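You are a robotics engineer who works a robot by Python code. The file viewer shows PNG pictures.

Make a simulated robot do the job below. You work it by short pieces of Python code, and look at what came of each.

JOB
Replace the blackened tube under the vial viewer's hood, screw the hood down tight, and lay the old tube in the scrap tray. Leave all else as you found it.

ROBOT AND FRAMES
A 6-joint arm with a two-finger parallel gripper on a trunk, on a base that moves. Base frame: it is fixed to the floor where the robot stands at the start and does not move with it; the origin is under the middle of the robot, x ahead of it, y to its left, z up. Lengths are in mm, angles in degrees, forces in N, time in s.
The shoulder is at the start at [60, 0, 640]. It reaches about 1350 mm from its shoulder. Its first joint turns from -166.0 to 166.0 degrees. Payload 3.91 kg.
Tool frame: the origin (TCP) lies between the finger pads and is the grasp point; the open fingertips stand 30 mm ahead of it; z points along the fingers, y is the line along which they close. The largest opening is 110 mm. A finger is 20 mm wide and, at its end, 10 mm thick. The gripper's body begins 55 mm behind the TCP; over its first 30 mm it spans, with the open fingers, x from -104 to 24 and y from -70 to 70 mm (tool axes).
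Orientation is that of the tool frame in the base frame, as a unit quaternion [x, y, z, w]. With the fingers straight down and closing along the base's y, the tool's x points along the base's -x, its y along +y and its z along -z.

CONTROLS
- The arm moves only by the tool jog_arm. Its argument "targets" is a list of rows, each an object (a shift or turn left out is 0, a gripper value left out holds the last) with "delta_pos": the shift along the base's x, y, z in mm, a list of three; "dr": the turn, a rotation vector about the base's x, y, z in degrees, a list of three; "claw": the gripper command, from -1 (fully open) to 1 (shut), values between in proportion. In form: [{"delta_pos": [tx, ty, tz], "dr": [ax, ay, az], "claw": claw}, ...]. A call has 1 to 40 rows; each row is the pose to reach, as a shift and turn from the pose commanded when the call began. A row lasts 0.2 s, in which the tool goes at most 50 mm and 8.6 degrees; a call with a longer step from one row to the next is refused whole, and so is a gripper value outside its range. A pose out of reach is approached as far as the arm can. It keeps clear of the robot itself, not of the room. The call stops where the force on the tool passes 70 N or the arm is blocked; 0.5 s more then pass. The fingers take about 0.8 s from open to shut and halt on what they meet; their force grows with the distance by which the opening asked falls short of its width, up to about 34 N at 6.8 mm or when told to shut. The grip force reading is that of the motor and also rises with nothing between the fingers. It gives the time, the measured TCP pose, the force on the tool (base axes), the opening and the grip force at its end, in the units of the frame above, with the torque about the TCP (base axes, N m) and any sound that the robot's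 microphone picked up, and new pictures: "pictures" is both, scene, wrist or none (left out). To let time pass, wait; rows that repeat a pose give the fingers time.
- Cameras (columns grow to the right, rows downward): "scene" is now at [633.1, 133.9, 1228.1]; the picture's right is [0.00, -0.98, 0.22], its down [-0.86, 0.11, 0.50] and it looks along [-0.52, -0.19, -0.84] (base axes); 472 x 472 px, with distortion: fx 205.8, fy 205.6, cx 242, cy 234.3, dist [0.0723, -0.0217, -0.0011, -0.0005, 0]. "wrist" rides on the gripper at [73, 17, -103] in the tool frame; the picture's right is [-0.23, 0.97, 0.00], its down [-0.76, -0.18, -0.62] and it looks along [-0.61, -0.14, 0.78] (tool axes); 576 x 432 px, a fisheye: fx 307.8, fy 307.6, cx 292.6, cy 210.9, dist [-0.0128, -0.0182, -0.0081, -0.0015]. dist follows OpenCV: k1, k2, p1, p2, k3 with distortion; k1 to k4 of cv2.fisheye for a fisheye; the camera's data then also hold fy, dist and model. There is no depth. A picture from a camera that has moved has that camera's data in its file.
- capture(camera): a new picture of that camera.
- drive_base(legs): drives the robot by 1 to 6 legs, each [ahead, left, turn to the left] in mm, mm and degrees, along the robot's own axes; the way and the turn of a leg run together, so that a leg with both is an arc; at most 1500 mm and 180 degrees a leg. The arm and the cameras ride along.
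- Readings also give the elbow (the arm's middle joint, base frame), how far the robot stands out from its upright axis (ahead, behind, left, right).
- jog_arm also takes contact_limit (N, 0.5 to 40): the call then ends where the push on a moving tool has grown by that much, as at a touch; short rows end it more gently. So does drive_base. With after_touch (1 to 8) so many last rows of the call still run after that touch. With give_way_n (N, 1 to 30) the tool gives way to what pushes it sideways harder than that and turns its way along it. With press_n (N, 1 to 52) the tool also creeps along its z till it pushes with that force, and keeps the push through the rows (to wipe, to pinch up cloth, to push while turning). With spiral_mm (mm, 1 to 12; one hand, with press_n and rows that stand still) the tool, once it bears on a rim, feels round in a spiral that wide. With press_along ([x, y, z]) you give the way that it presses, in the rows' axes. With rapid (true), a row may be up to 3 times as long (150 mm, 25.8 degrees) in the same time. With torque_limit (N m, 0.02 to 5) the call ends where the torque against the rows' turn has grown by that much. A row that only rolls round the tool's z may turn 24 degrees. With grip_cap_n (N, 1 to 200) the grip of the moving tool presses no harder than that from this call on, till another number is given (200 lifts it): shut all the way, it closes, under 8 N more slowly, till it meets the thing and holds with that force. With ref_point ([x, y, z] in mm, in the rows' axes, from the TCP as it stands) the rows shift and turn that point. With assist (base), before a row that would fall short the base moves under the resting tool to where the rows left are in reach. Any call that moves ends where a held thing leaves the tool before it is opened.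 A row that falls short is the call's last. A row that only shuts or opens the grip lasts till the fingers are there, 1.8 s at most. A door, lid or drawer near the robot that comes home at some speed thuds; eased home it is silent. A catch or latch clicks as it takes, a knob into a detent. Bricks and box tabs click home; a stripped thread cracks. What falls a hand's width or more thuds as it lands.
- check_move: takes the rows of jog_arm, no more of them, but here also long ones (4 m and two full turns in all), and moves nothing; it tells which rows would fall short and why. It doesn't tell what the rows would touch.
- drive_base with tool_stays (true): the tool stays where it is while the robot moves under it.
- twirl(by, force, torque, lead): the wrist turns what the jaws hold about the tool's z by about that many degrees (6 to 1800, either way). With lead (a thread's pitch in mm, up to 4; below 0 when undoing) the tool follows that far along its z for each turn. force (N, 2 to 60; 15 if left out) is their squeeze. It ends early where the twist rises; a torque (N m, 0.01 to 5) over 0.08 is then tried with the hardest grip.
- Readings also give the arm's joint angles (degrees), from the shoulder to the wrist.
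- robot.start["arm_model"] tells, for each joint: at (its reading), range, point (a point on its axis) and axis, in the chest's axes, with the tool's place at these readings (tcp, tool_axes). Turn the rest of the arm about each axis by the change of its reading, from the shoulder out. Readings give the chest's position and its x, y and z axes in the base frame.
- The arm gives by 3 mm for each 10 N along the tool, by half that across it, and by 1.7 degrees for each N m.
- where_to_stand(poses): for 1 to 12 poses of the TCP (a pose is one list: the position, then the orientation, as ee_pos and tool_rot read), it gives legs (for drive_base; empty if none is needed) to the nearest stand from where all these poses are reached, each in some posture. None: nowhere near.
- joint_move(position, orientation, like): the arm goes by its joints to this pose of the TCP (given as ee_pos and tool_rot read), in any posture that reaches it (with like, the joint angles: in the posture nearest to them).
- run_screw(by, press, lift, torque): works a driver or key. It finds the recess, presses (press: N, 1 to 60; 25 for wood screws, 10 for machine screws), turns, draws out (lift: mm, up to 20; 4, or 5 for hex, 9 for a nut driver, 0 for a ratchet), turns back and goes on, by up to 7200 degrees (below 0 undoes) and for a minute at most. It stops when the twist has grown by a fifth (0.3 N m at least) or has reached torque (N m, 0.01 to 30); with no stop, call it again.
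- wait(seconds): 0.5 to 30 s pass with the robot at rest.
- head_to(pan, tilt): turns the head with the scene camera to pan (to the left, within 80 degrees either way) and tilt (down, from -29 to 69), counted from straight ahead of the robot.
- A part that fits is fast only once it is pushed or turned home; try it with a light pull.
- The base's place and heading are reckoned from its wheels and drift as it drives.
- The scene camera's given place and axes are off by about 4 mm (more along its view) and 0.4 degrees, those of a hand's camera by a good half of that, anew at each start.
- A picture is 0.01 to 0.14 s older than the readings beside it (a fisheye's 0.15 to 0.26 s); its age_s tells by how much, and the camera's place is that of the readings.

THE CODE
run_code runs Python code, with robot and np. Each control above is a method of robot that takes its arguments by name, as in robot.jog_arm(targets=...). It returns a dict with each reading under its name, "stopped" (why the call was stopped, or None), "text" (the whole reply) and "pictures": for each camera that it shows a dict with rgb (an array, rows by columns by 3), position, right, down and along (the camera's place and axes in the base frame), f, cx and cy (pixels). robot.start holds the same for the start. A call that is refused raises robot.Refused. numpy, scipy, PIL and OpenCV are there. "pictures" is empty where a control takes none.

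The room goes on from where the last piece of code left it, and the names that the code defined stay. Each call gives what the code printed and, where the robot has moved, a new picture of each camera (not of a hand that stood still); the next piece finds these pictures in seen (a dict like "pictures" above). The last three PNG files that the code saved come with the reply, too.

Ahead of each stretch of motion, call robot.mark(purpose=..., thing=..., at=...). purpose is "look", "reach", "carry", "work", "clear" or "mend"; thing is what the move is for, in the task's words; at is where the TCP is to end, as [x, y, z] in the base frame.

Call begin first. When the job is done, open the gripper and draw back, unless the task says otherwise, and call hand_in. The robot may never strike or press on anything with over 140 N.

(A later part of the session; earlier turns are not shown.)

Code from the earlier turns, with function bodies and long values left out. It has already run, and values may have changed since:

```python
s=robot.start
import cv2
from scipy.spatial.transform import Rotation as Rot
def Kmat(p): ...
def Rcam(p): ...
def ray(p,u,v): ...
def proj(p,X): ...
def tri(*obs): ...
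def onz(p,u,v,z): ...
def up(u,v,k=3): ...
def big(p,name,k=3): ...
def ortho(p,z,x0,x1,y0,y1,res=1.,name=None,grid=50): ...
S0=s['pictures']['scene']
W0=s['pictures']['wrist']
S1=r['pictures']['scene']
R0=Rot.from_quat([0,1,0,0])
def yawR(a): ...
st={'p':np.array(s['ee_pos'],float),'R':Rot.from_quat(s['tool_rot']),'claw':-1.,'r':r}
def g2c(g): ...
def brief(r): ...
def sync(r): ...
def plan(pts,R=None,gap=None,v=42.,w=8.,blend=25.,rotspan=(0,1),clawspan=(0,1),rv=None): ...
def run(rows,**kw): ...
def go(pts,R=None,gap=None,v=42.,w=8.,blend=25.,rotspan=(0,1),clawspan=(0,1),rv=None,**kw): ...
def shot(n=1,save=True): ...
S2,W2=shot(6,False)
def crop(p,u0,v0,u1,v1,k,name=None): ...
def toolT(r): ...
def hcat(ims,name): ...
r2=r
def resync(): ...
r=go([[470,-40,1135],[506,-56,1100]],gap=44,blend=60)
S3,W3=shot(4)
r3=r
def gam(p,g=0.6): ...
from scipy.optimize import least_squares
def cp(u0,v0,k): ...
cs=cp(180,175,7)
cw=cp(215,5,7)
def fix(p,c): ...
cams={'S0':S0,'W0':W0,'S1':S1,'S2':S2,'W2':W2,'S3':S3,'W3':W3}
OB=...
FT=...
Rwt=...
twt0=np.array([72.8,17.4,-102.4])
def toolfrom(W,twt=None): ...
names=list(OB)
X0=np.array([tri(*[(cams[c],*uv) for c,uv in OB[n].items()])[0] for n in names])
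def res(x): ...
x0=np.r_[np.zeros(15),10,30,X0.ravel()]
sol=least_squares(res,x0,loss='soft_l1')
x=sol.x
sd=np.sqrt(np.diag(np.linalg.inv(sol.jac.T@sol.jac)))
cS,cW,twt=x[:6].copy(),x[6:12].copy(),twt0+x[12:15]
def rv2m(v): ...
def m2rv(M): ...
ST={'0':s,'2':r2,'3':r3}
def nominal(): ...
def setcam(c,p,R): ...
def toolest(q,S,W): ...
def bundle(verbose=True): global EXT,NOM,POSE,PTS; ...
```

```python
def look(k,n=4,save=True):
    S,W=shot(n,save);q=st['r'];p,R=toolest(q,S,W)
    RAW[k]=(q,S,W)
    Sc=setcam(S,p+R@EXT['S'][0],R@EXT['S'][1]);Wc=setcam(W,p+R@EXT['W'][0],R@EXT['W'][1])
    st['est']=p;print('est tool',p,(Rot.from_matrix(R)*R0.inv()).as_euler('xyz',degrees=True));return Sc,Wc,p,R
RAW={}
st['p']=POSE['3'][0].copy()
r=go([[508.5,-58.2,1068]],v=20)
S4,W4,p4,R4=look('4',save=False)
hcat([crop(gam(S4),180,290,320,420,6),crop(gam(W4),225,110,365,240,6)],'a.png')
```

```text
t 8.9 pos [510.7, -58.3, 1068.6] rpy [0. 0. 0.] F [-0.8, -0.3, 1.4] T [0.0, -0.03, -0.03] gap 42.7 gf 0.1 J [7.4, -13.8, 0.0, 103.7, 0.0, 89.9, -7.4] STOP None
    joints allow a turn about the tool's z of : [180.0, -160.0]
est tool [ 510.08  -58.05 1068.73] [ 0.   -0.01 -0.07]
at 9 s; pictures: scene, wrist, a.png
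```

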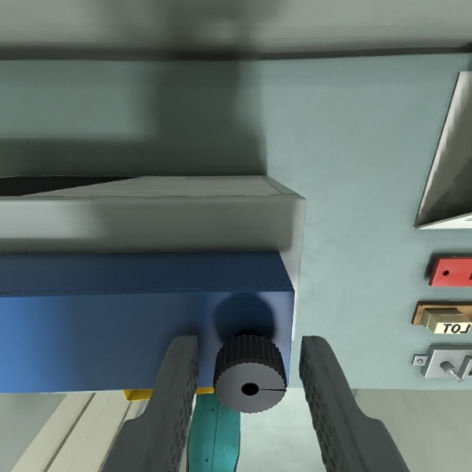

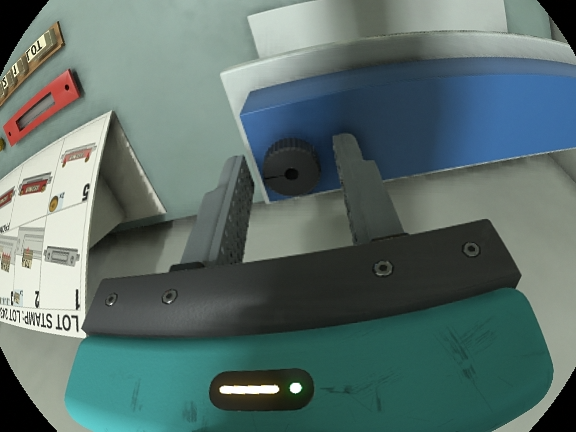

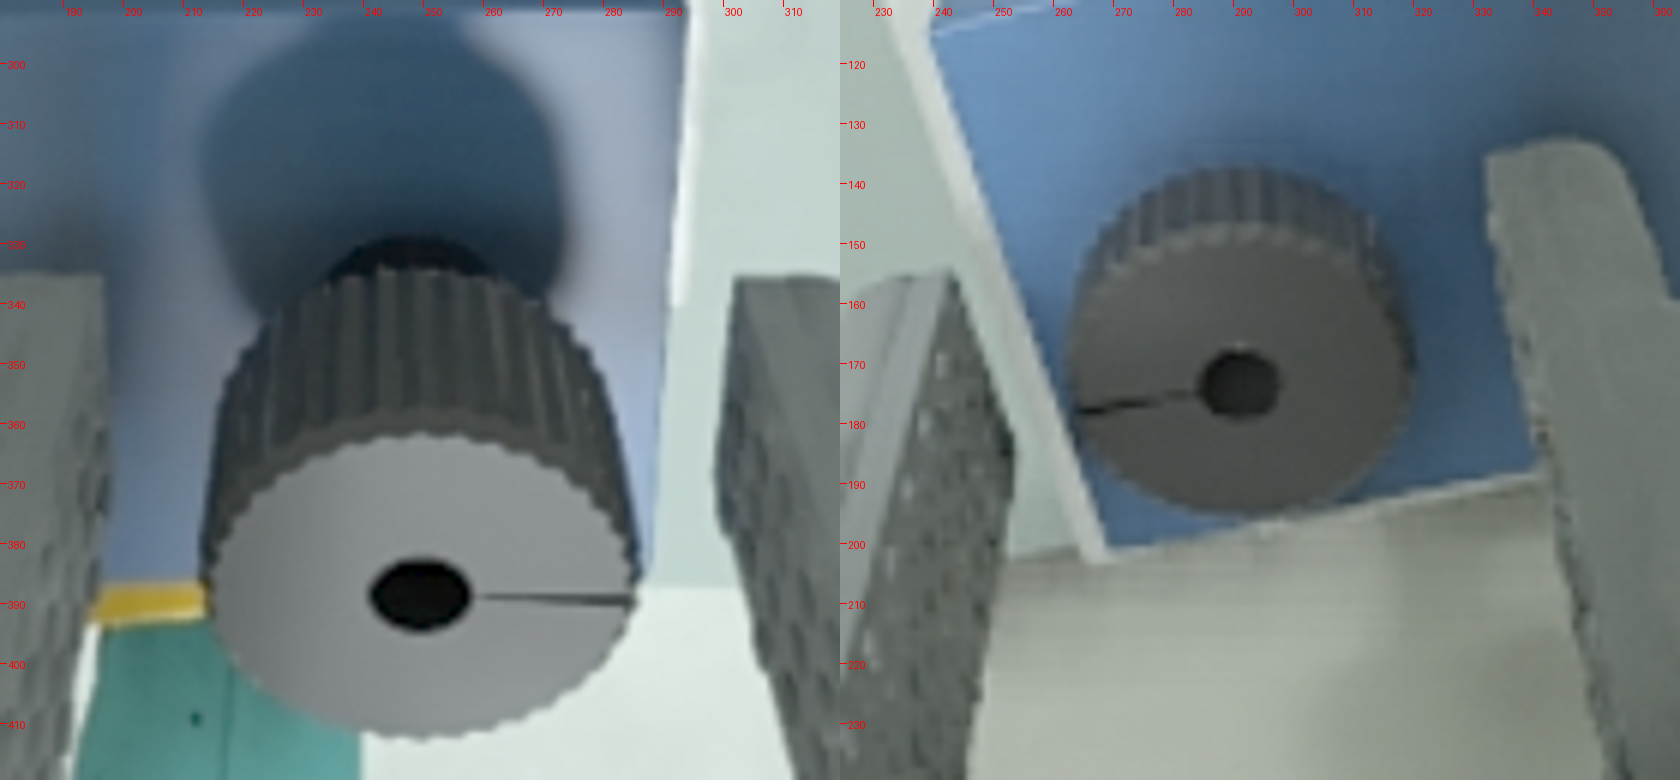

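```python
cs=cp(180,290,6);cw=cp(225,110,6)
a=cs(421,595);b=cw(1239-840,384)
X,e=tri((S4,*a),(W4,*b));print(X,e,R4.T@(X-p4))
ST['4']=RAW['4'][0];cams['S4']=RAW['4'][1];cams['W4']=RAW['4'][2]
OB['knobR'].update(S4=a,W4=b)
FT=[(c,sx,np.sign(y)*20.9 if abs(y)<30 else y,uv) for c,sx,y,uv in FT]
C=bundle()
print(POSE['4'][1].T@(PTS['knobR']-POSE['4'][0]))
```

```text
[ 508.8   -57.61 1052.45] [0.1, 0.1] [ 1.28  0.44 16.28]
[-3.67 -0.29 -3.24  0.32  0.34 -0.02] [ 0.55  0.53 -0.47 -0.15 -0.11 -0.21] [ 9.45 29.9 ] rms 1.1173309442674342
[[-1.11 -0.85  0.12 -0.02  0.06  0.02]
 [ 1.41 -0.12  0.24 -0.02 -0.04  0.01]
 [-0.28  0.72 -0.12 -0.02 -0.04 -0.03]
 [-0.13 -0.25 -0.11 -0.    0.    0.  ]
 [-0.6  -0.63 -0.68 -0.02 -0.06  0.08]
 [-1.55 -0.29 -0.52  0.08 -0.2   0.03]]
[('tNR', 'S2', [-1.2, 0.1]), ('tNR', 'W2', [-0.9, 1.2]), ('baseR', 'W2', [-0.8, 0.1]), ('card2', 'W0', [1.1, -0.2]), ('card2', 'S3', [1.0, 0.4]), ('tip-1 20', 'S3', [2.5, -0.1]), ('tip-1 -20', 'S3', [-2.1, -0.2]), ('tip1 -20', 'S3', [-2.0, -0.2]), ('tip1 -20', 'W3', [1.7, -0.1]), ('tip-1 -20', 'W3', [1.9, -0.3]), ('tip1 20', 'W3', [-2.9, 0.6])]
knobR [ 508.85  -57.89 1052.3 ]
knobL [ 506.26  211.11 1052.3 ]
hFR [ 536.17  -77.26 1032.  ]
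hNR [ 481.61  -78.15 1032.15]
hNRb [481.29 -78.23 992.03]
hFL [ 533.22  229.77 1033.07]
tFL [564.02 244.63 990.21]
tFR [567.6  -91.77 988.93]
tNR [465.33 -92.87 990.46]
baseR [435.44 -95.56 804.5 ]
baseL [429.47 239.17 814.62]
redhole [ 421.82 -367.14  818.72]
card2 [ 680.57 -312.23  803.6 ]
benchL [690.16 356.08 803.93]
restRn [322.44  82.17 807.94]
restRf [353.16  82.95 807.27]
0 [ 573.12  153.66 1187.77]
2 [ 339.96   48.08 1160.3 ]
3 [ 506.14  -55.23 1100.46]
4 [ 510.16  -58.34 1068.61]
[ 1.31  0.46 16.31]
at 9 s; pictures: none, as the robot has not moved
```

```python
FT=[(c,sx,np.sign(y)*21.9 if abs(y)<30 else y,uv) for c,sx,y,uv in FT]
C=bundle(False);d=PTS['knobR']-POSE['4'][0];print(PTS['knobR'],d)
robot.mark(purpose="work",thing="hood's right thumb nut",at=[508.7,-58,1072])
r=run([{'delta_pos':[d[0],d[1],0],'claw':g2c(34)},{'delta_pos':[d[0],d[1],0],'claw':1}])
r=robot.twirl(by=-360,force=20,torque=0.8,lead=-1.0);print(r['text']);sync(r)
S5,W5,p5,R5=look('5',save=False)
hcat([crop(gam(S5),180,290,320,420,6),crop(gam(W5),225,110,365,240,6)],'a.png')
```

```text
[ 508.87  -58.   1052.3 ] [ -1.3    0.32 -16.27]
t 9.8 pos [510.4, -58.1, 1068.7] rpy [0. 0. 0.] F [3.7, -0.8, 0.3] T [0.01, -0.01, 0.03] gap 26.9 gf 33.5 J [7.4, -13.9, 0.0, 103.8, 0.0, 89.9, -7.3] STOP None
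    joints allow a turn about the tool's z of : [180.0, -160.0]
time: 28.2
ee_pos: [508.8, -57.5, 1069.4]
tool_rot: [-0.001, 1.0, -0.001, 0.003]
wrist_force: [0.7, 0.3, 0.0]
mean force: [-0.02, -0.73, -1.56]
wrist_torque: [-0.03, 0.0, -0.01]
finger_gap: 41.8
grasp_force: 0.0
joint angles: [7.4, -13.9, 0.0, 103.6, 0.0, 89.9, -7.6]
elbow: [-36.8, 10.1, 1226.7]
robot x, y, heading: [-5.0, 0.6, 0.0]
stands out: [625.0, 305.0, 305.0, 305.0]
chest position: [62.0, 0.3, 640.4]
chest axes: [[1.0, 0.0, -0.0018], [0.0, 1.0, 0.0001], [0.0018, -0.0001, 1.0]]
head pan, tilt: [0.0, 20.1]
fingers rolled: -360.0
strokes: 4
est tool [ 508.96  -58.42 1069.95] [-0.07 -0.28  0.19]
at 28 s; pictures: scene, wrist, a.png
```

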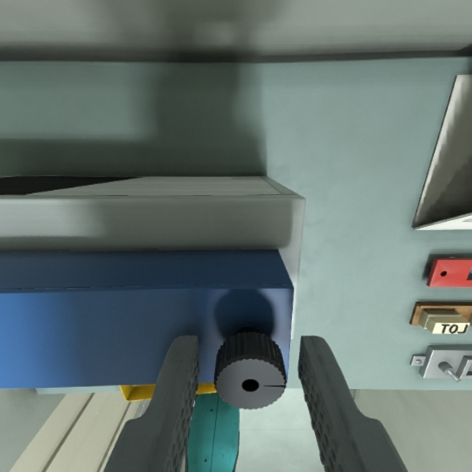

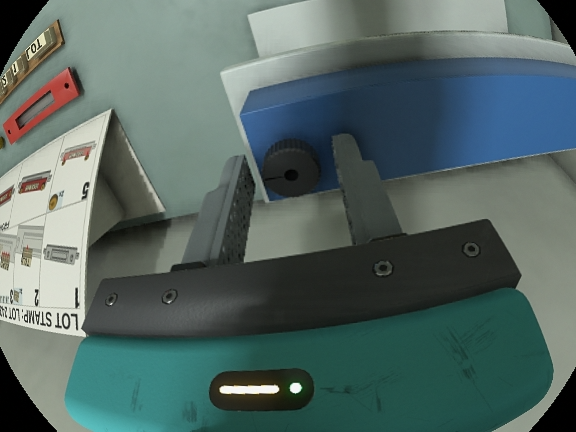

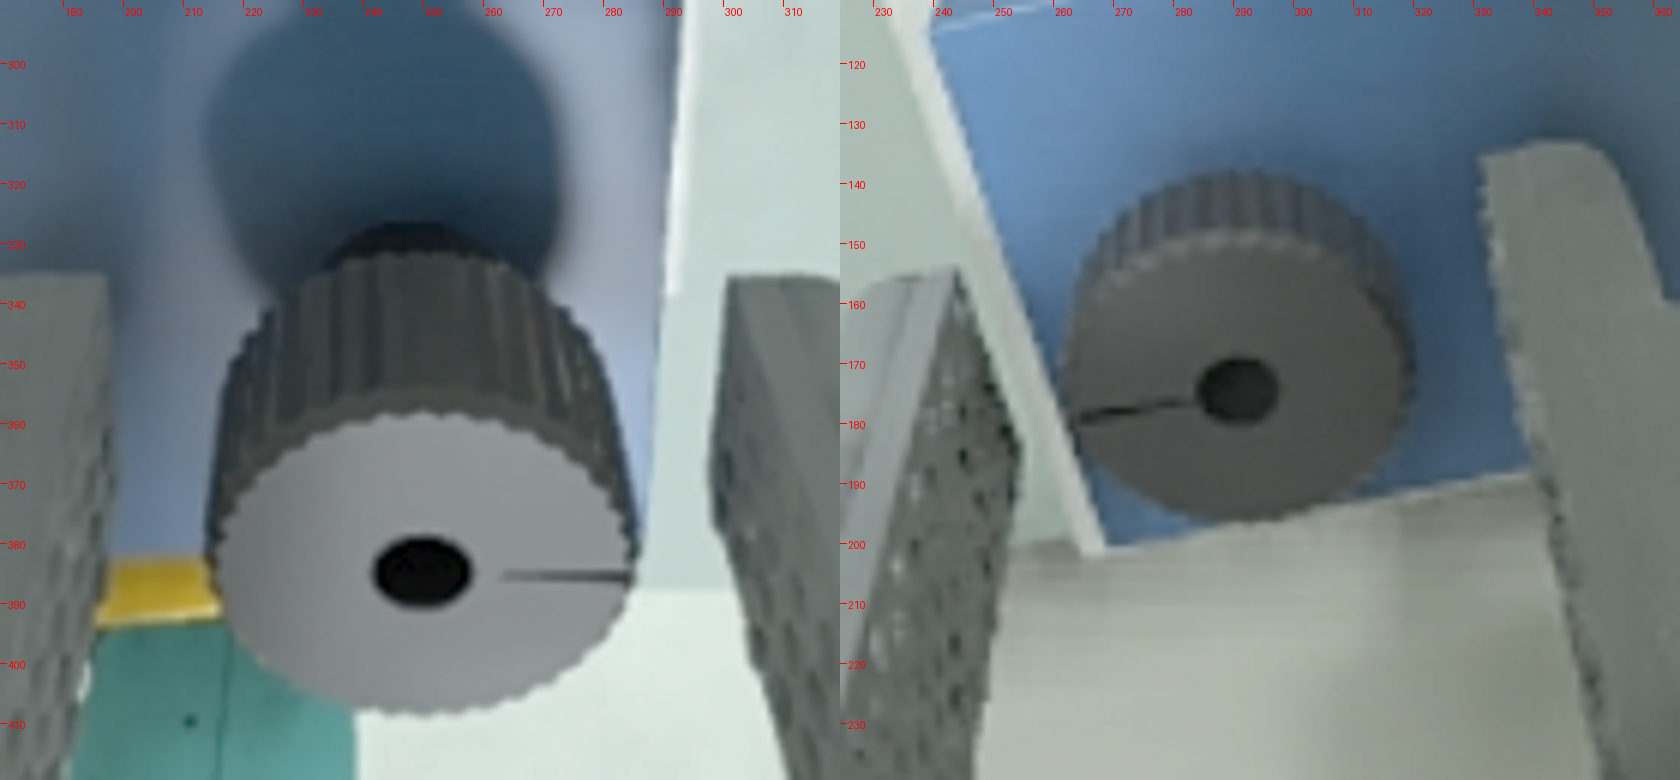

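```python
a=cs(423,572);b=cw(1237-840,390)
X,e=tri((S5,*a),(W5,*b));print(X,e,R5.T@(X-p5))
print(tri((S5,*cs(686,0)),(S5,*cs(600,0))) if 0 else '')
def corner(p,uv,w=3):
    g=cv2.cvtColor(p['rgb'],cv2.COLOR_RGB2GRAY).astype(np.float32)
    return cv2.cornerSubPix(g,np.array([[uv]],np.float32),(w,w),(-1,-1),(3,50,1e-3))[0,0]
for S,W in((S4,W4),(S5,W5)):
    a=corner(S,(293.5,290));b=corner(W,(269,201));print(a,b,tri((S,*a),(W,*b)))
```

```text
[ 508.66  -58.36 1053.  ] [0.1, 0.1] [ 0.38  0.08 16.95]

[294.55 291.27] [269.39 201.59] (array([ 536.31,  -76.98, 1032.31]), [0.2, 0.2])
[293.56 287.79] [269.22 200.76] (array([ 536.04,  -77.55, 1032.02]), [0.0, 0.0])
at 28 s; pictures: none, as the robot has not moved
```

```python
r=robot.twirl(by=-1800,force=20,torque=0.8,lead=-1.0);print(r['text']);sync(r)
S6,W6,p6,R6=look('6',save=False)
hcat([crop(gam(S6),180,290,320,420,6),crop(gam(W6),225,110,365,240,6)],'a.png')
```

```text
time: 78.5
ee_pos: [508.5, -58.6, 1077.1]
tool_rot: [0.942, -0.336, -0.001, -0.008]
wrist_force: [-1.4, 0.1, -0.4]
wrist_torque: [0.02, 0.05, -0.01]
finger_gap: 27.2
grasp_force: 19.2
joint angles: [7.9, -13.7, 0.0, 102.7, 0.9, 90.9, -148.6]
elbow: [-33.1, 13.6, 1227.4]
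robot x, y, heading: [-5.0, 0.6, 0.0]
stands out: [578.0, 305.0, 305.0, 305.0]
chest position: [61.9, 0.3, 640.4]
chest axes: [[1.0, 0.0, -0.0017], [0.0, 1.0, 0.0001], [0.0017, -0.0001, 1.0]]
head pan, tilt: [0.0, 20.1]
fingers rolled: -1220.0
strokes: 8
stopped: it has come off its thread and is still held
est tool [ 509.38  -58.02 1077.6 ] [ -0.85  -0.47 140.75]
at 78 s; pictures: scene, wrist, a.png
```

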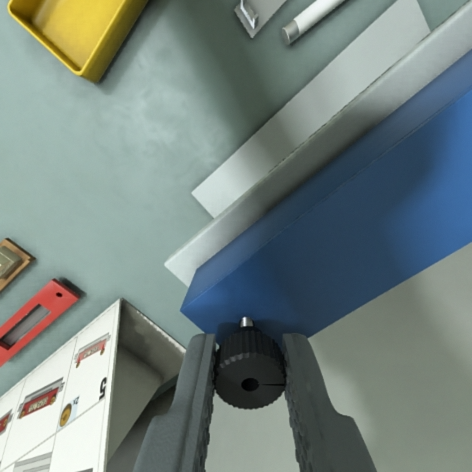

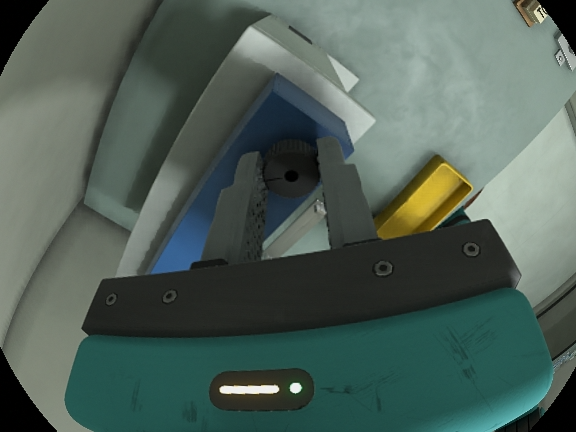

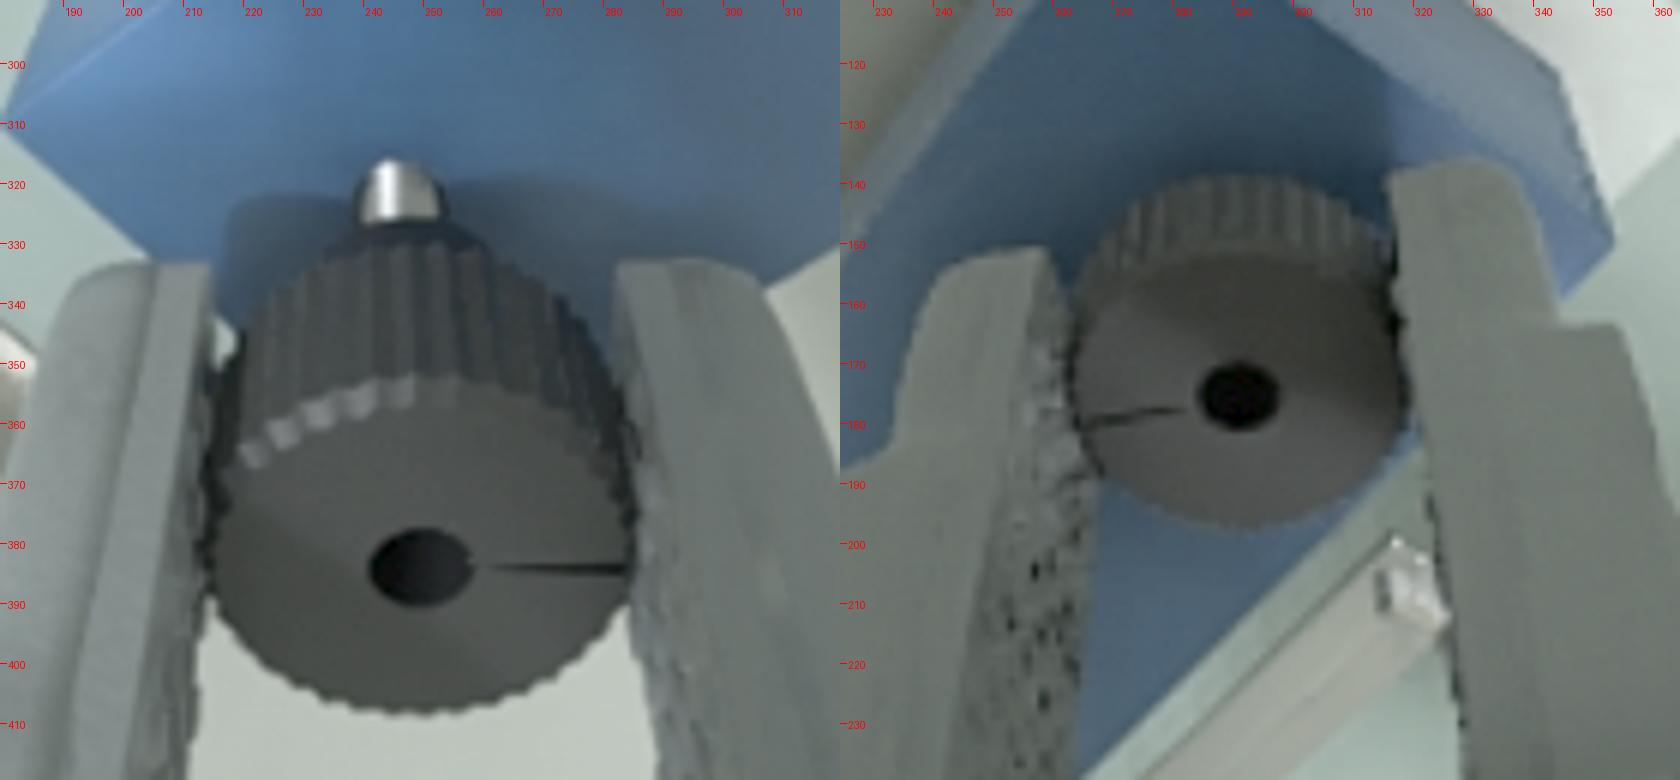

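```python
S6,W6,p6,R6=look('6',n=10,save=False)
crop(W6,235,0,385,125,10,'a.png');big(S6,'scene.png')
for uv in[(290,27),(312,42)]:
    o,d=ray(W6,*uv);print(o+d*(-92-o[1])/d[1])
X,e=tri((S6,*cs(421,567)),(W6,*cw(1239-840,397)));print(X,e,R6.T@(X-p6))
```

```text
est tool [ 509.38  -58.02 1077.6 ] [ -0.85  -0.47 140.75]
[542.7  -92.   836.52]
[512.19 -92.   824.76]
[ 509.17  -57.74 1060.77] [0.1, 0.1] [-0.2   0.16 16.83]
at 78 s; pictures: a.png, scene.png
```

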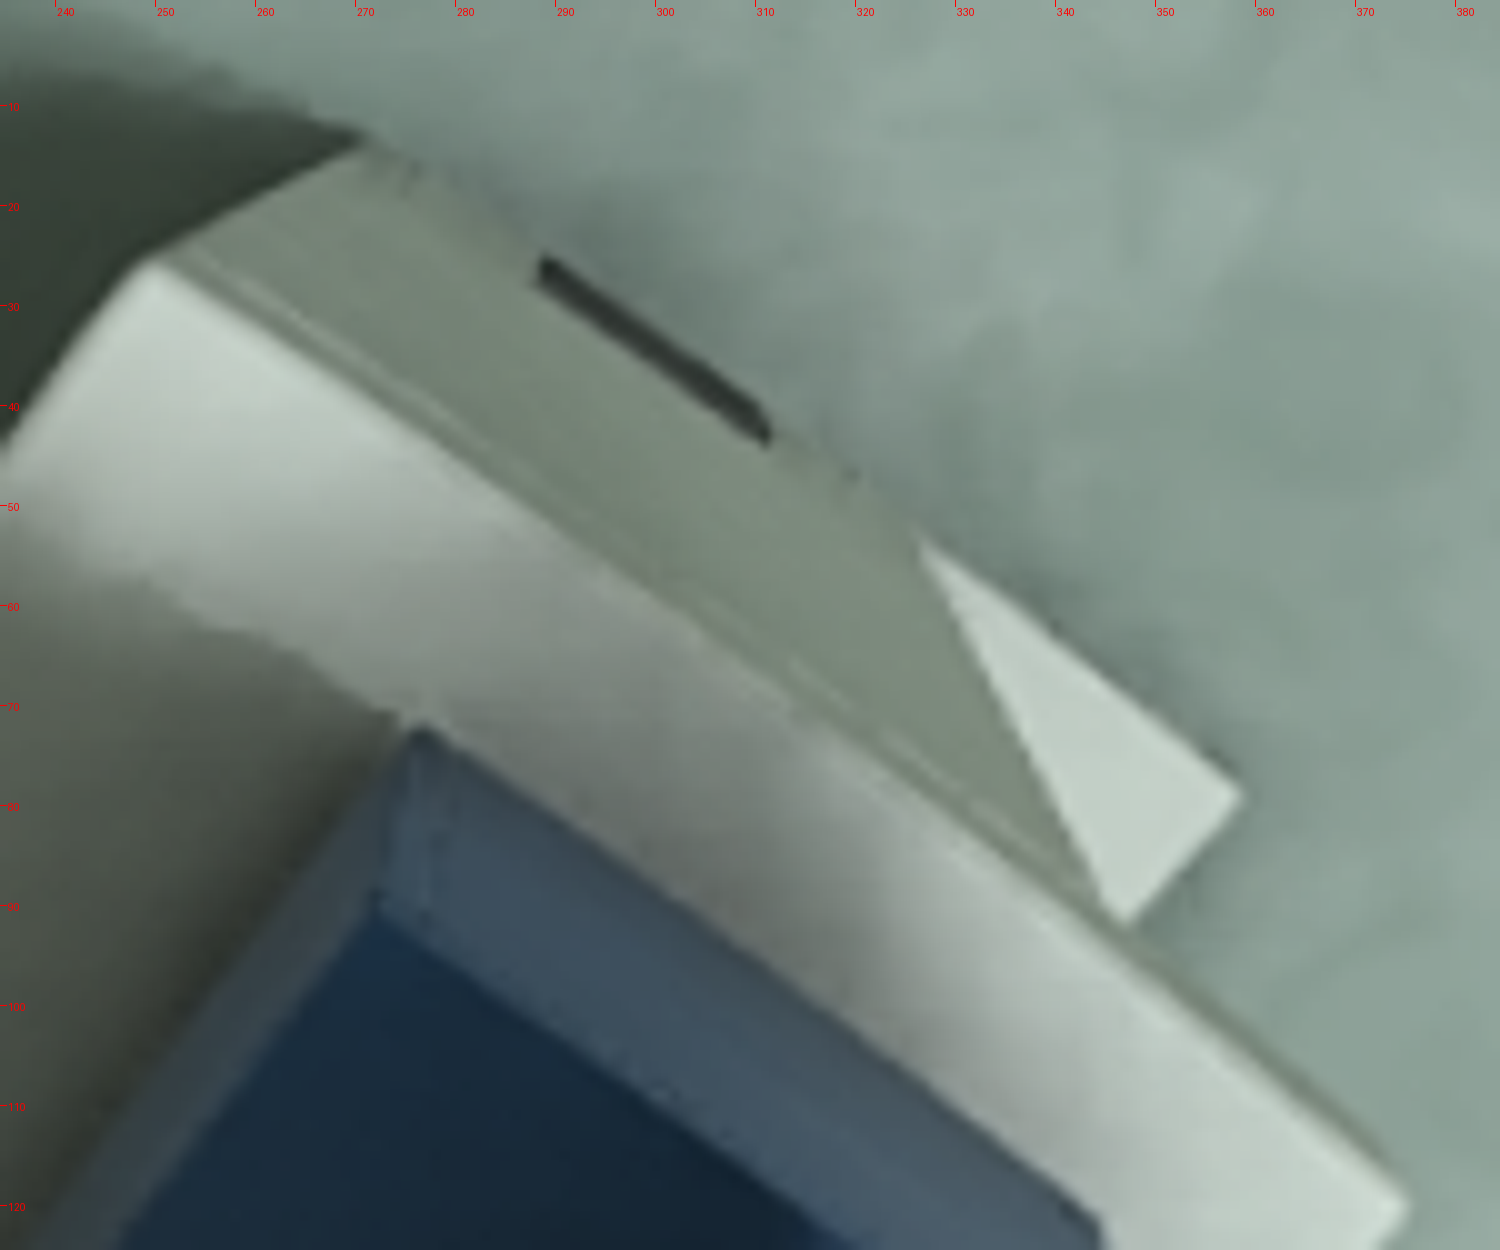

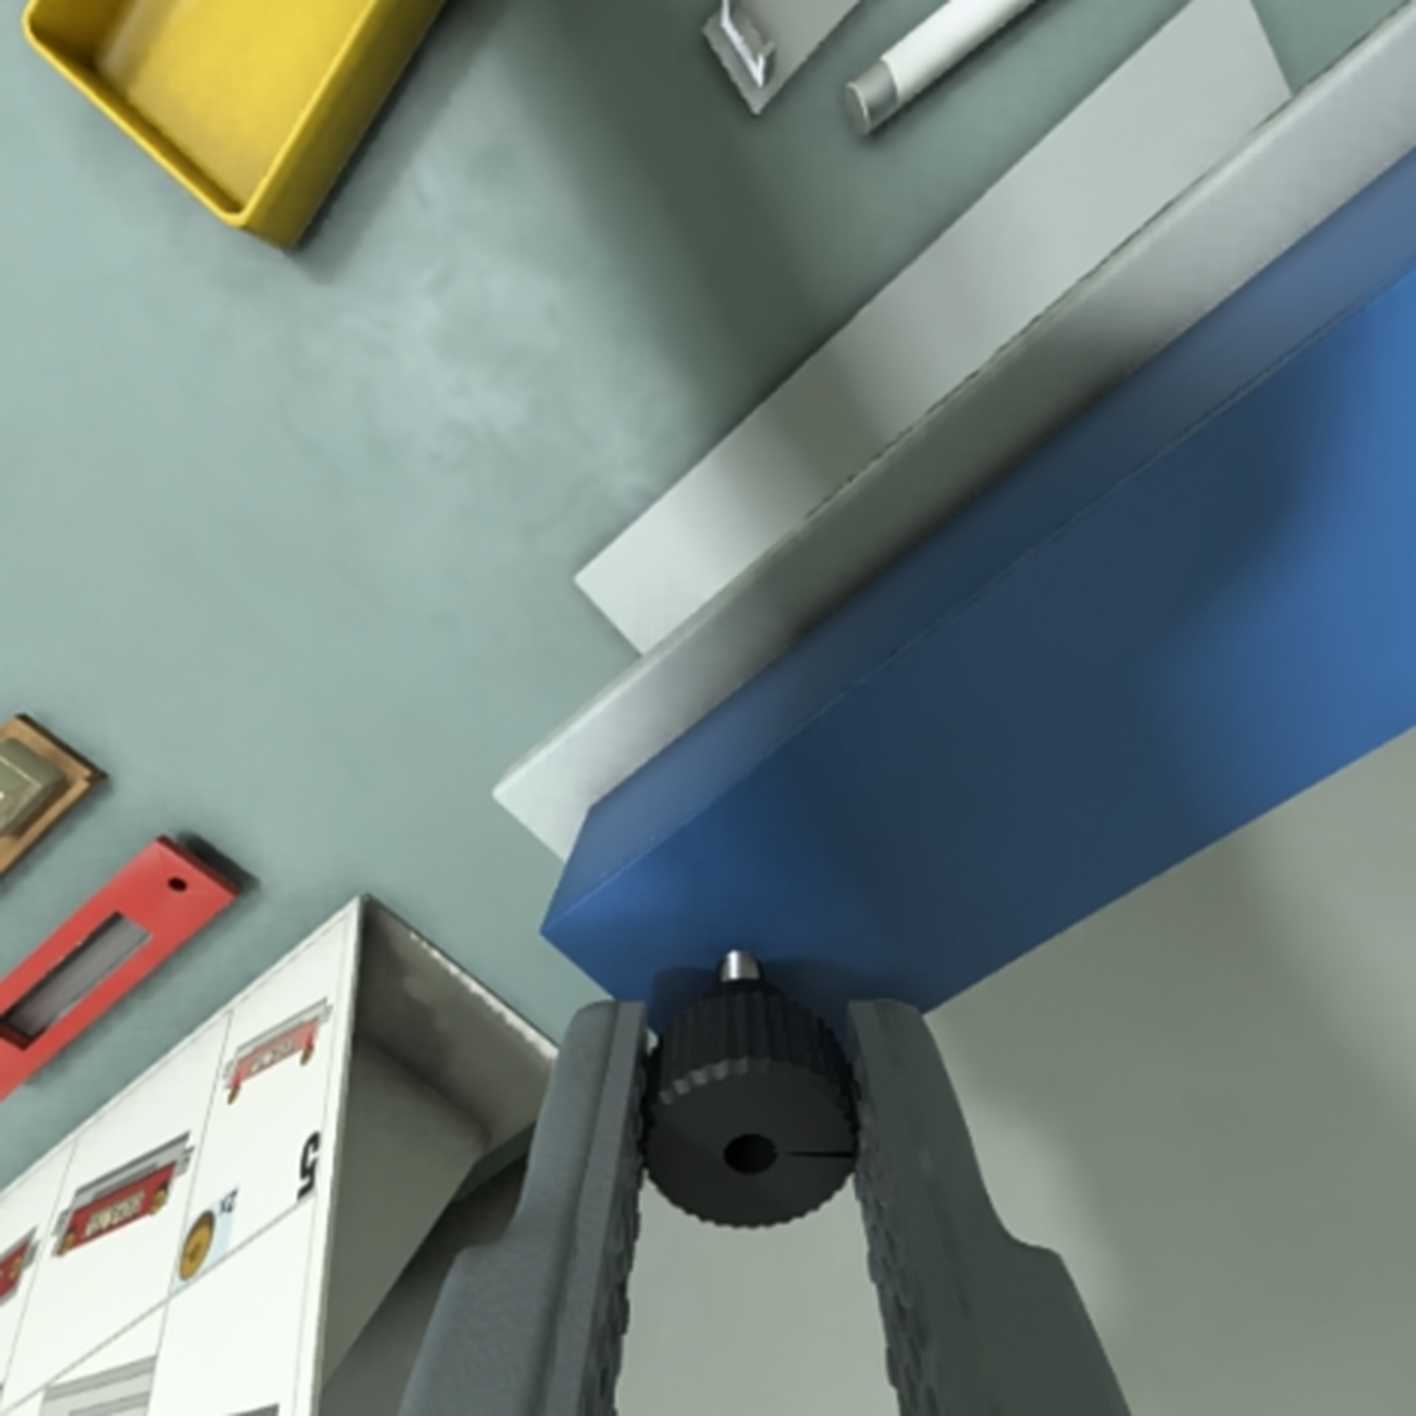

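```python
_plan=plan
def plan(pts,R=None,gap=None,*a,**k):
    rows=_plan(pts,R,gap,*a,**k)
    if gap is None:
        for q in rows: q.pop('claw')
    return rows
def down(dz,lim=3,step=2.,**kw):
    n=int(np.ceil(abs(dz)/step));return run([{'delta_pos':[0,0,-dz*(i+1)/n]} for i in range(n)],contact_limit=lim,**kw)
studR=np.array([508.8,-58.1]);N1=np.array([410.,-200]);N2=np.array([415.,-260])
st['p']=p6.copy()
robot.mark(purpose="carry",thing="hood's right thumb nut",at=[*N1,843])
rows=plan([[509,-58,1105],[N1[0],N1[1],1080],[*N1,855]],R=yawR(120),blend=[18,90],rotspan=(.03,.5))
print(len(rows),robot.check_move(targets=rows)['text'])
r=run(rows)
r=down(22,3,2.5)
S7,W7,p7,R7=look('7')
```

```text
12 every row is in reach
t 81.3 pos [410.1, -200.8, 853.9] rpy [  0.11  -0.2  120.  ] F [-0.3, 0.4, -1.2] T [0.0, 0.0, 0.01] gap 27.2 gf 32.7 J [30.0, -16.4, 0.0, 128.3, 0.0, 68.3, -150.1] STOP None
    joints allow a turn about the tool's z of : [320.0, -20.0]
t 83.8 pos [407.9, -201.2, 835.0] rpy [  0.11  -0.2  120.  ] F [-0.7, 0.1, 0.2] T [-0.01, 0.01, 0.01] gap 27.2 gf 33.4 J [30.0, -15.8, 0.0, 129.9, 0.0, 66.1, -150.1] STOP stopped in row 9: the force on the tool changed by as much as was asked; the commanded pose now lies on the row's line, as far along as the tool got
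    joints allow a turn about the tool's z of : [320.0, -20.0]
    stopped in row 9 : the force on the tool changed by as much as was asked; the commanded pose now lies on the row's line, as far along as the tool got
est tool [ 408.48 -200.48  836.2 ] [  0.15  -0.21 120.12]
at 84 s; pictures: scene, wrist, scene.png, wrist.png
```

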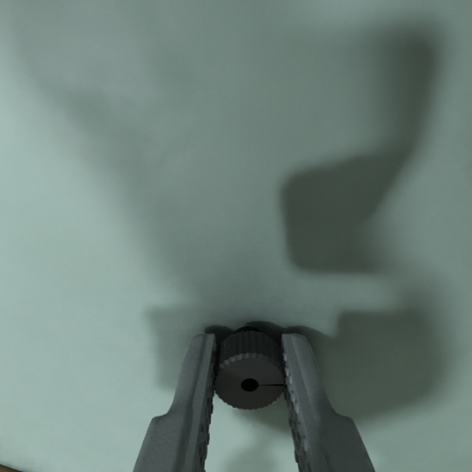

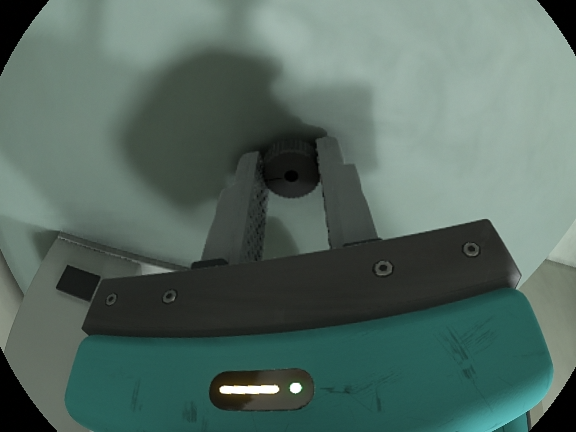

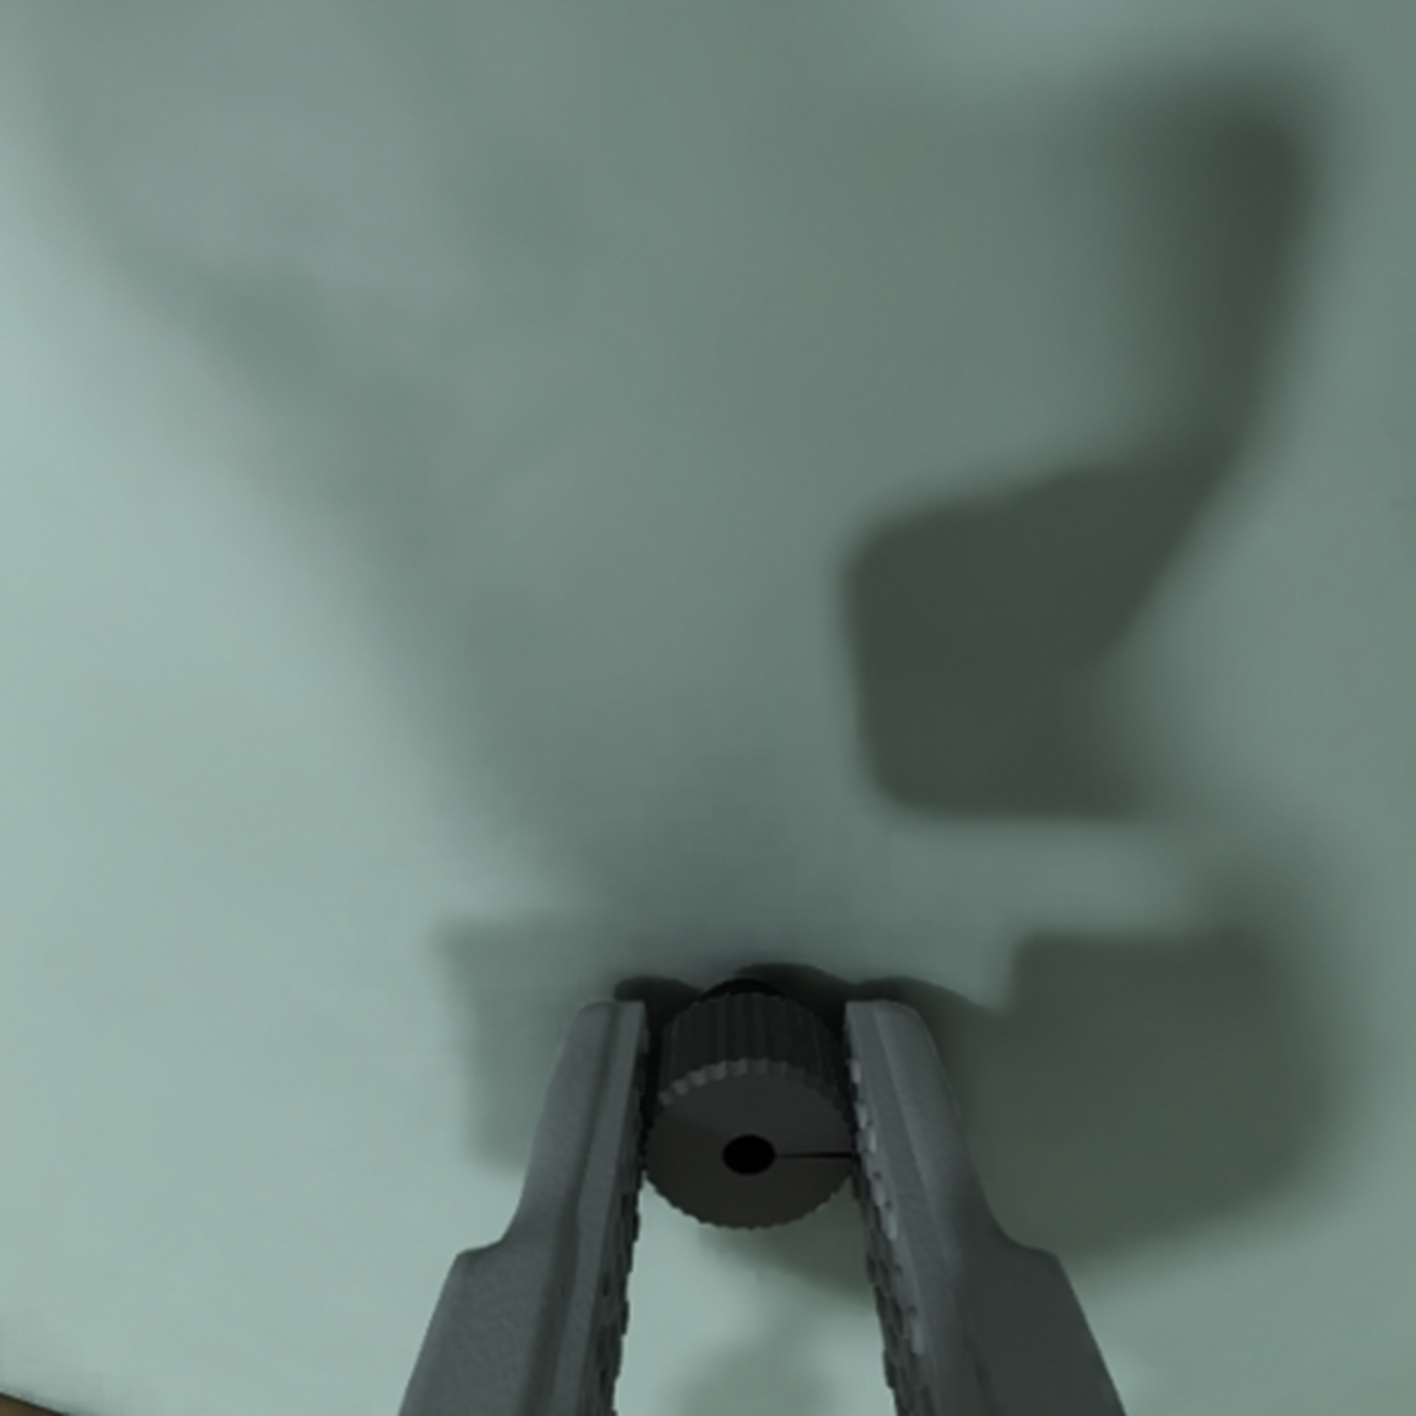

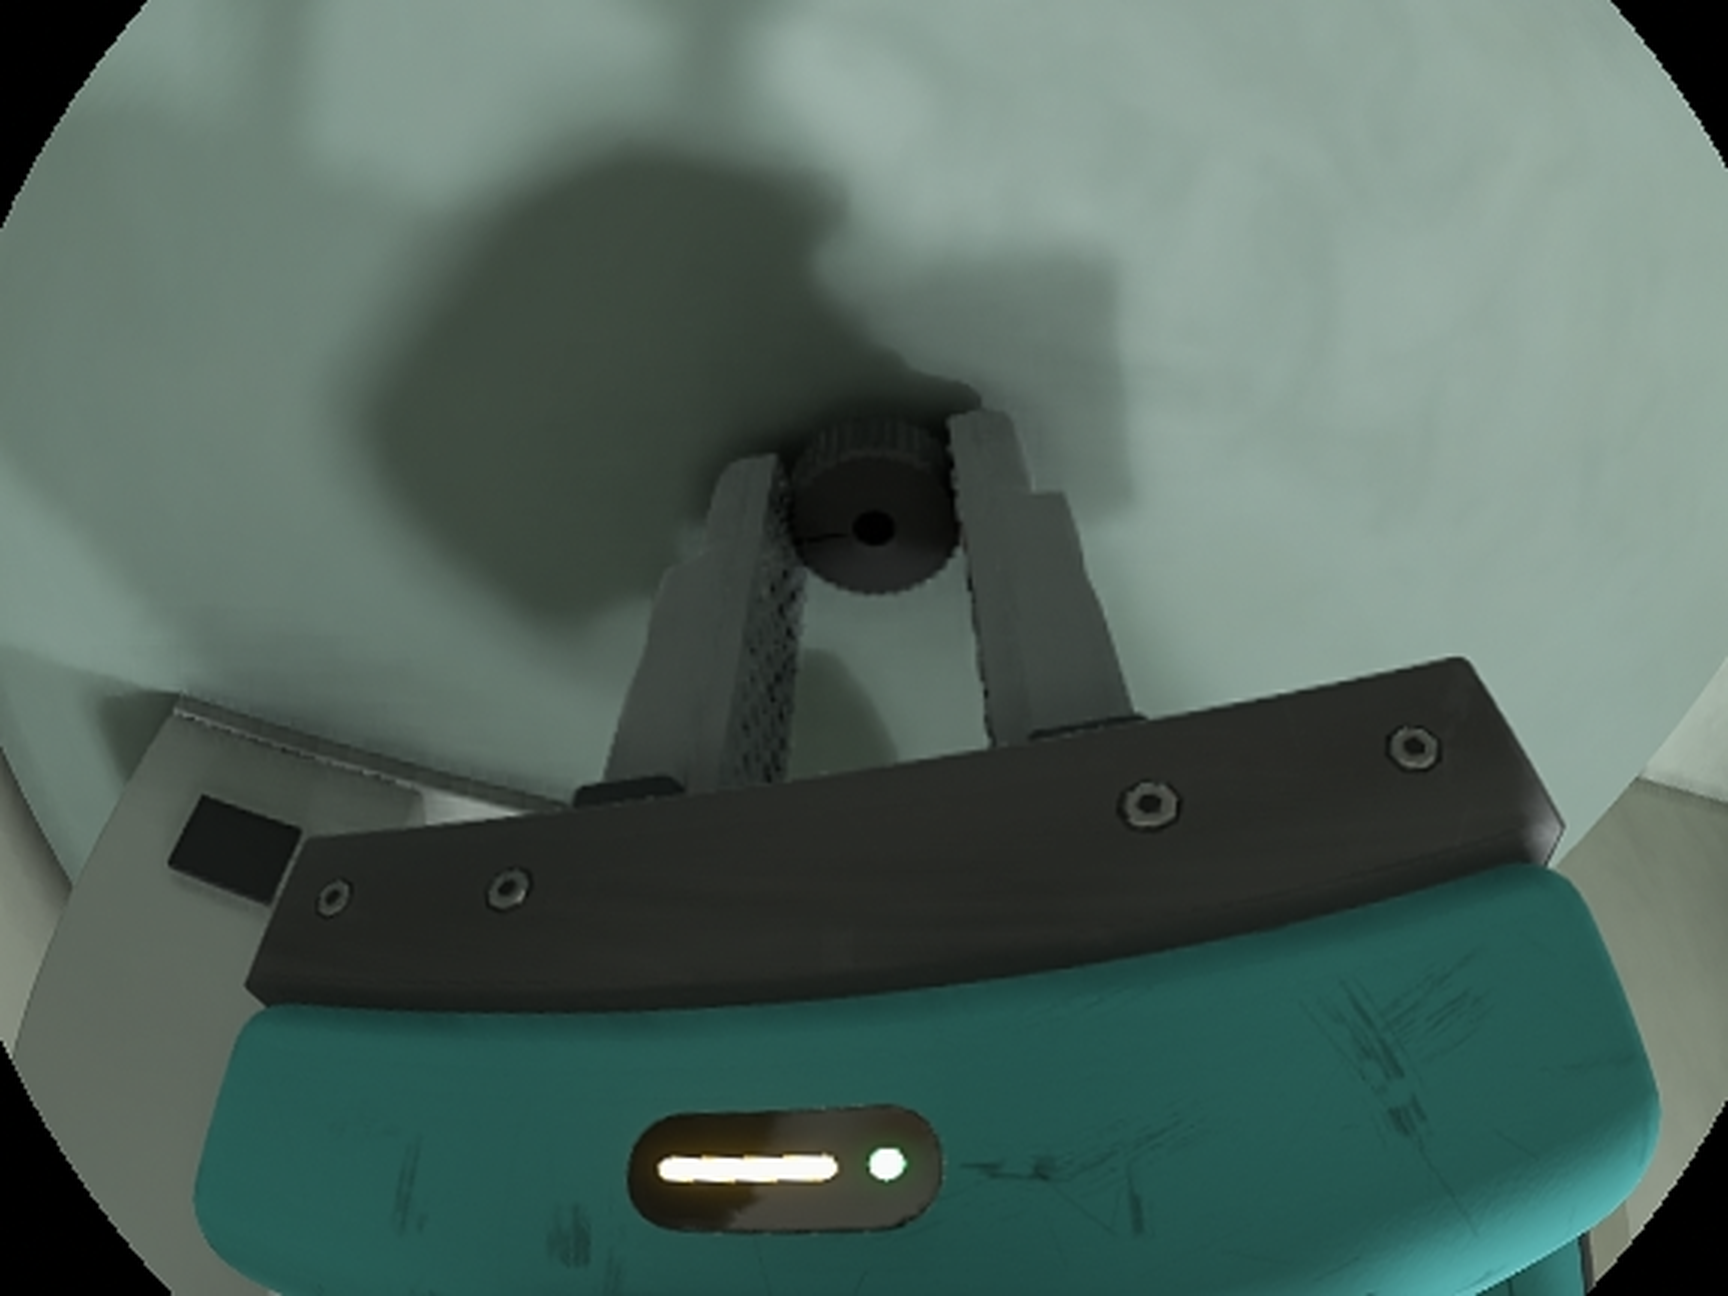

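```python
N1pose=(p7.copy(),R7.copy())
def grip(gap,**kw):
    return run([{'claw':1. if gap==0 else g2c(gap)}],**kw)
st['p']=p7.copy()
robot.mark(purpose="clear",thing="hood's right thumb nut",at=p7.tolist())
grip(44)
robot.mark(purpose="reach",thing="hood's left thumb nut",at=[506.3,211.1,1069])
rows=plan([[p7[0],p7[1],1115],[506.3,211.1,1125],[506.3,211.1,1069]],R=yawR(0),blend=[90,40],rotspan=(.25,.93),v=45,w=8.4)
print(len(rows),robot.check_move(targets=rows)['text'])
r=run(rows)
S8,W8,p8,R8=look('8',save=False)
hcat([crop(gam(S8),180,290,320,420,6),crop(gam(W8),225,110,365,240,6)],'a.png')
```

```text
t 84.3 pos [409.0, -201.1, 836.4] rpy [  0.21  -0.14 120.  ] F [0.3, -0.1, -0.5] T [0.01, 0.07, -0.03] gap 43.9 gf 0.2 J [29.9, -15.7, 0.0, 129.8, 0.0, 66.1, -150.1] STOP None
    mean force : [-0.05, -0.19, 0.17]
    joints allow a turn about the tool's z of : [320.0, -20.0]
24 every row is in reach
t 90.3 pos [507.4, 212.5, 1067.7] rpy [-0.23  0.57  0.11] F [0.2, -0.3, -1.4] T [-0.04, 0.01, 0.03] gap 43.9 gf 0.1 J [-25.4, -9.6, 0.0, 99.9, 0.0, 90.1, 25.3] STOP None
    joints allow a turn about the tool's z of : [140.0, -190.0]
est tool [ 507.42  212.09 1069.02] [-0.22  0.51  0.12]
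at 90 s; pictures: scene, wrist, a.png
```

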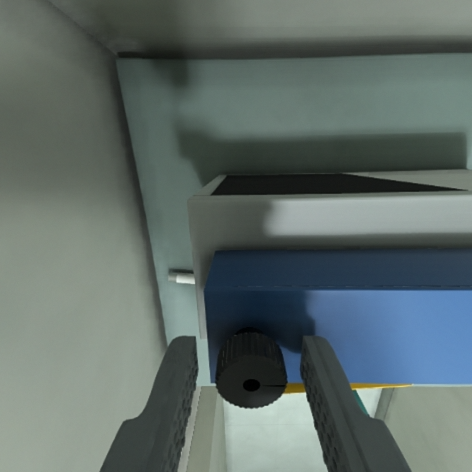

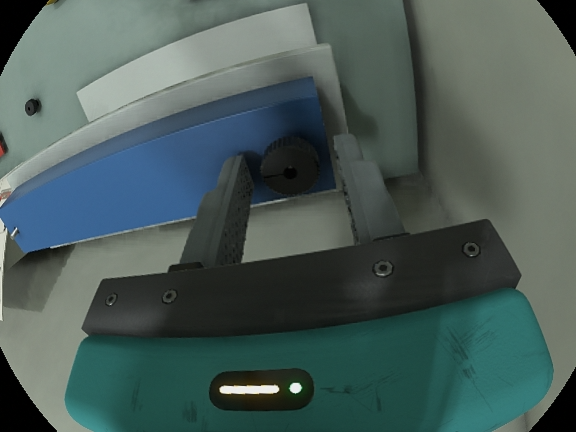

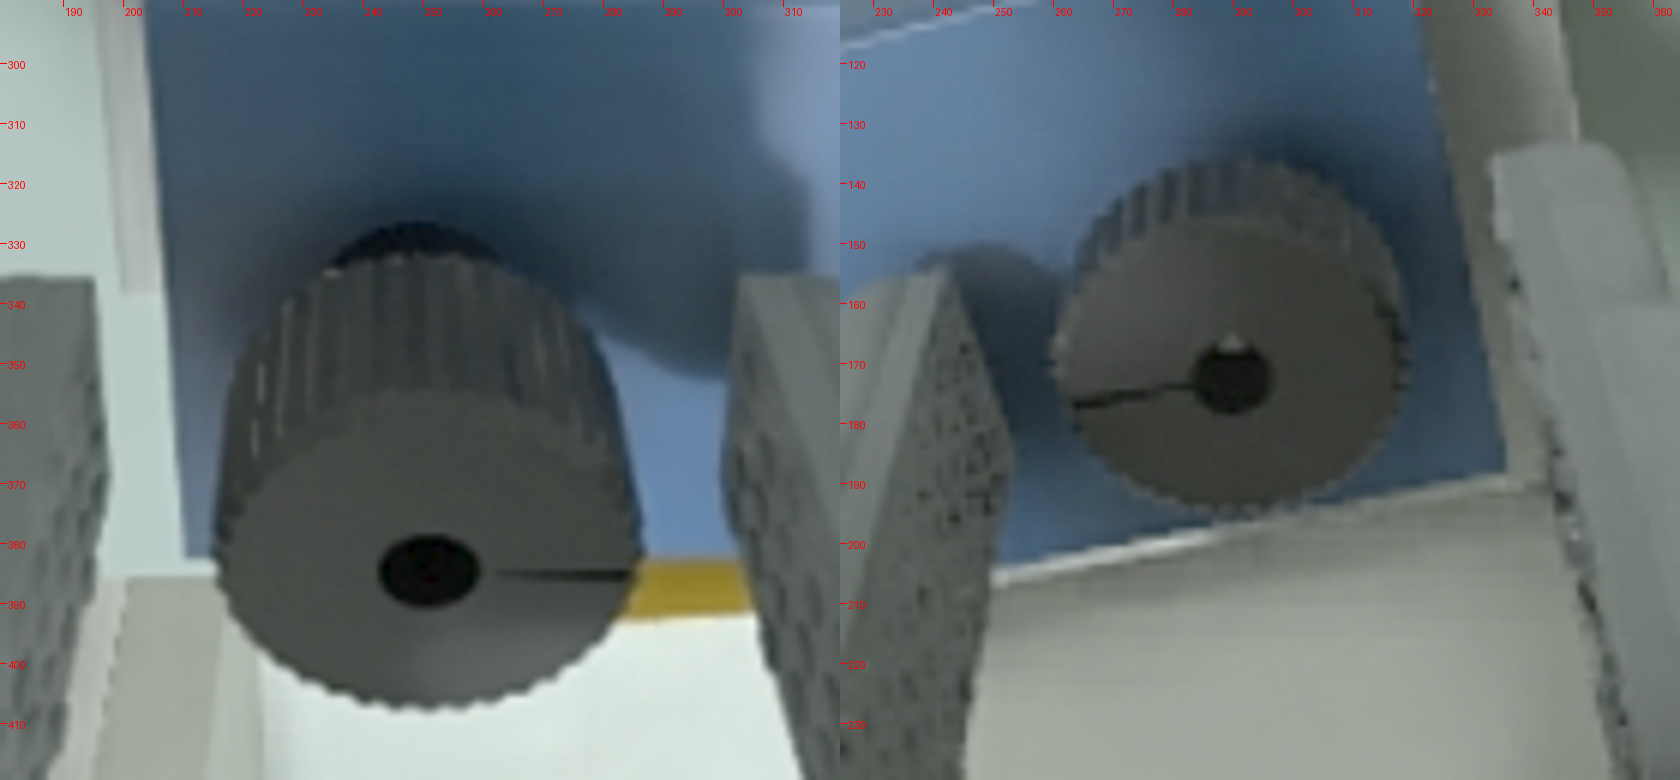

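```python
a=cs(429,570);b=cw(1231-840,378)
X,e=tri((S8,*a),(W8,*b));print(X,e,R8.T@(X-p8));studL=X[:2].copy()
for k in '8':
    ST[k]=RAW[k][0];cams['S'+k]=RAW[k][1];cams['W'+k]=RAW[k][2]
OB['knobL'].update(S8=a,W8=b)
d=X-p8;assert np.linalg.norm(d[:2])<3
robot.mark(purpose="work",thing="hood's left thumb nut",at=[*studL,1077])
r=run([{'delta_pos':[d[0],d[1],0],'dr':[.2,-.45,0],'claw':g2c(36)}])
r=robot.twirl(by=-1800,force=20,torque=0.8,lead=-1.0);print(r['text']);sync(r)
S9,W9,p9,R9=look('9',save=False)
hcat([crop(gam(S9),180,290,320,420,6),crop(gam(W9),225,110,365,240,6)],'a.png')
```

```text
[ 506.12  211.75 1051.43] [0.0, 0.0] [ 1.14 -0.27 17.6 ]
t 91.1 pos [506.0, 211.6, 1069.1] rpy [-0.23  0.    0.11] F [0.4, 0.4, -0.3] T [-0.02, -0.01, 0.01] gap 35.4 gf 0.2 J [-25.5, -9.9, 0.0, 100.1, -0.2, 89.8, 25.4] STOP None
    joints allow a turn about the tool's z of : [140.0, -190.0]
time: 150.7
ee_pos: [505.7, 212.4, 1073.2]
tool_rot: [0.996, -0.089, -0.007, -0.003]
wrist_force: [-0.6, -0.4, -0.7]
mean force: [0.41, 0.25, 0.3]
wrist_torque: [0.03, -0.01, 0.0]
finger_gap: 42.1
grasp_force: 0.1
joint angles: [-25.2, -9.6, 0.0, 99.5, 0.7, 90.6, -144.6]
elbow: [12.2, -24.2, 1230.8]
robot x, y, heading: [-5.0, 0.6, 0.0]
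stands out: [605.0, 305.0, 305.0, 305.0]
chest position: [62.1, 0.7, 640.3]
chest axes: [[1.0, 0.0, -0.0021], [0.0, 1.0, -0.0005], [0.0021, 0.0005, 1.0]]
head pan, tilt: [0.0, 20.1]
fingers rolled: -1430.0
strokes: 9
est tool [ 506.35  212.91 1073.4 ] [ -0.26  -0.89 169.85]
at 151 s; pictures: scene, wrist, a.png
```

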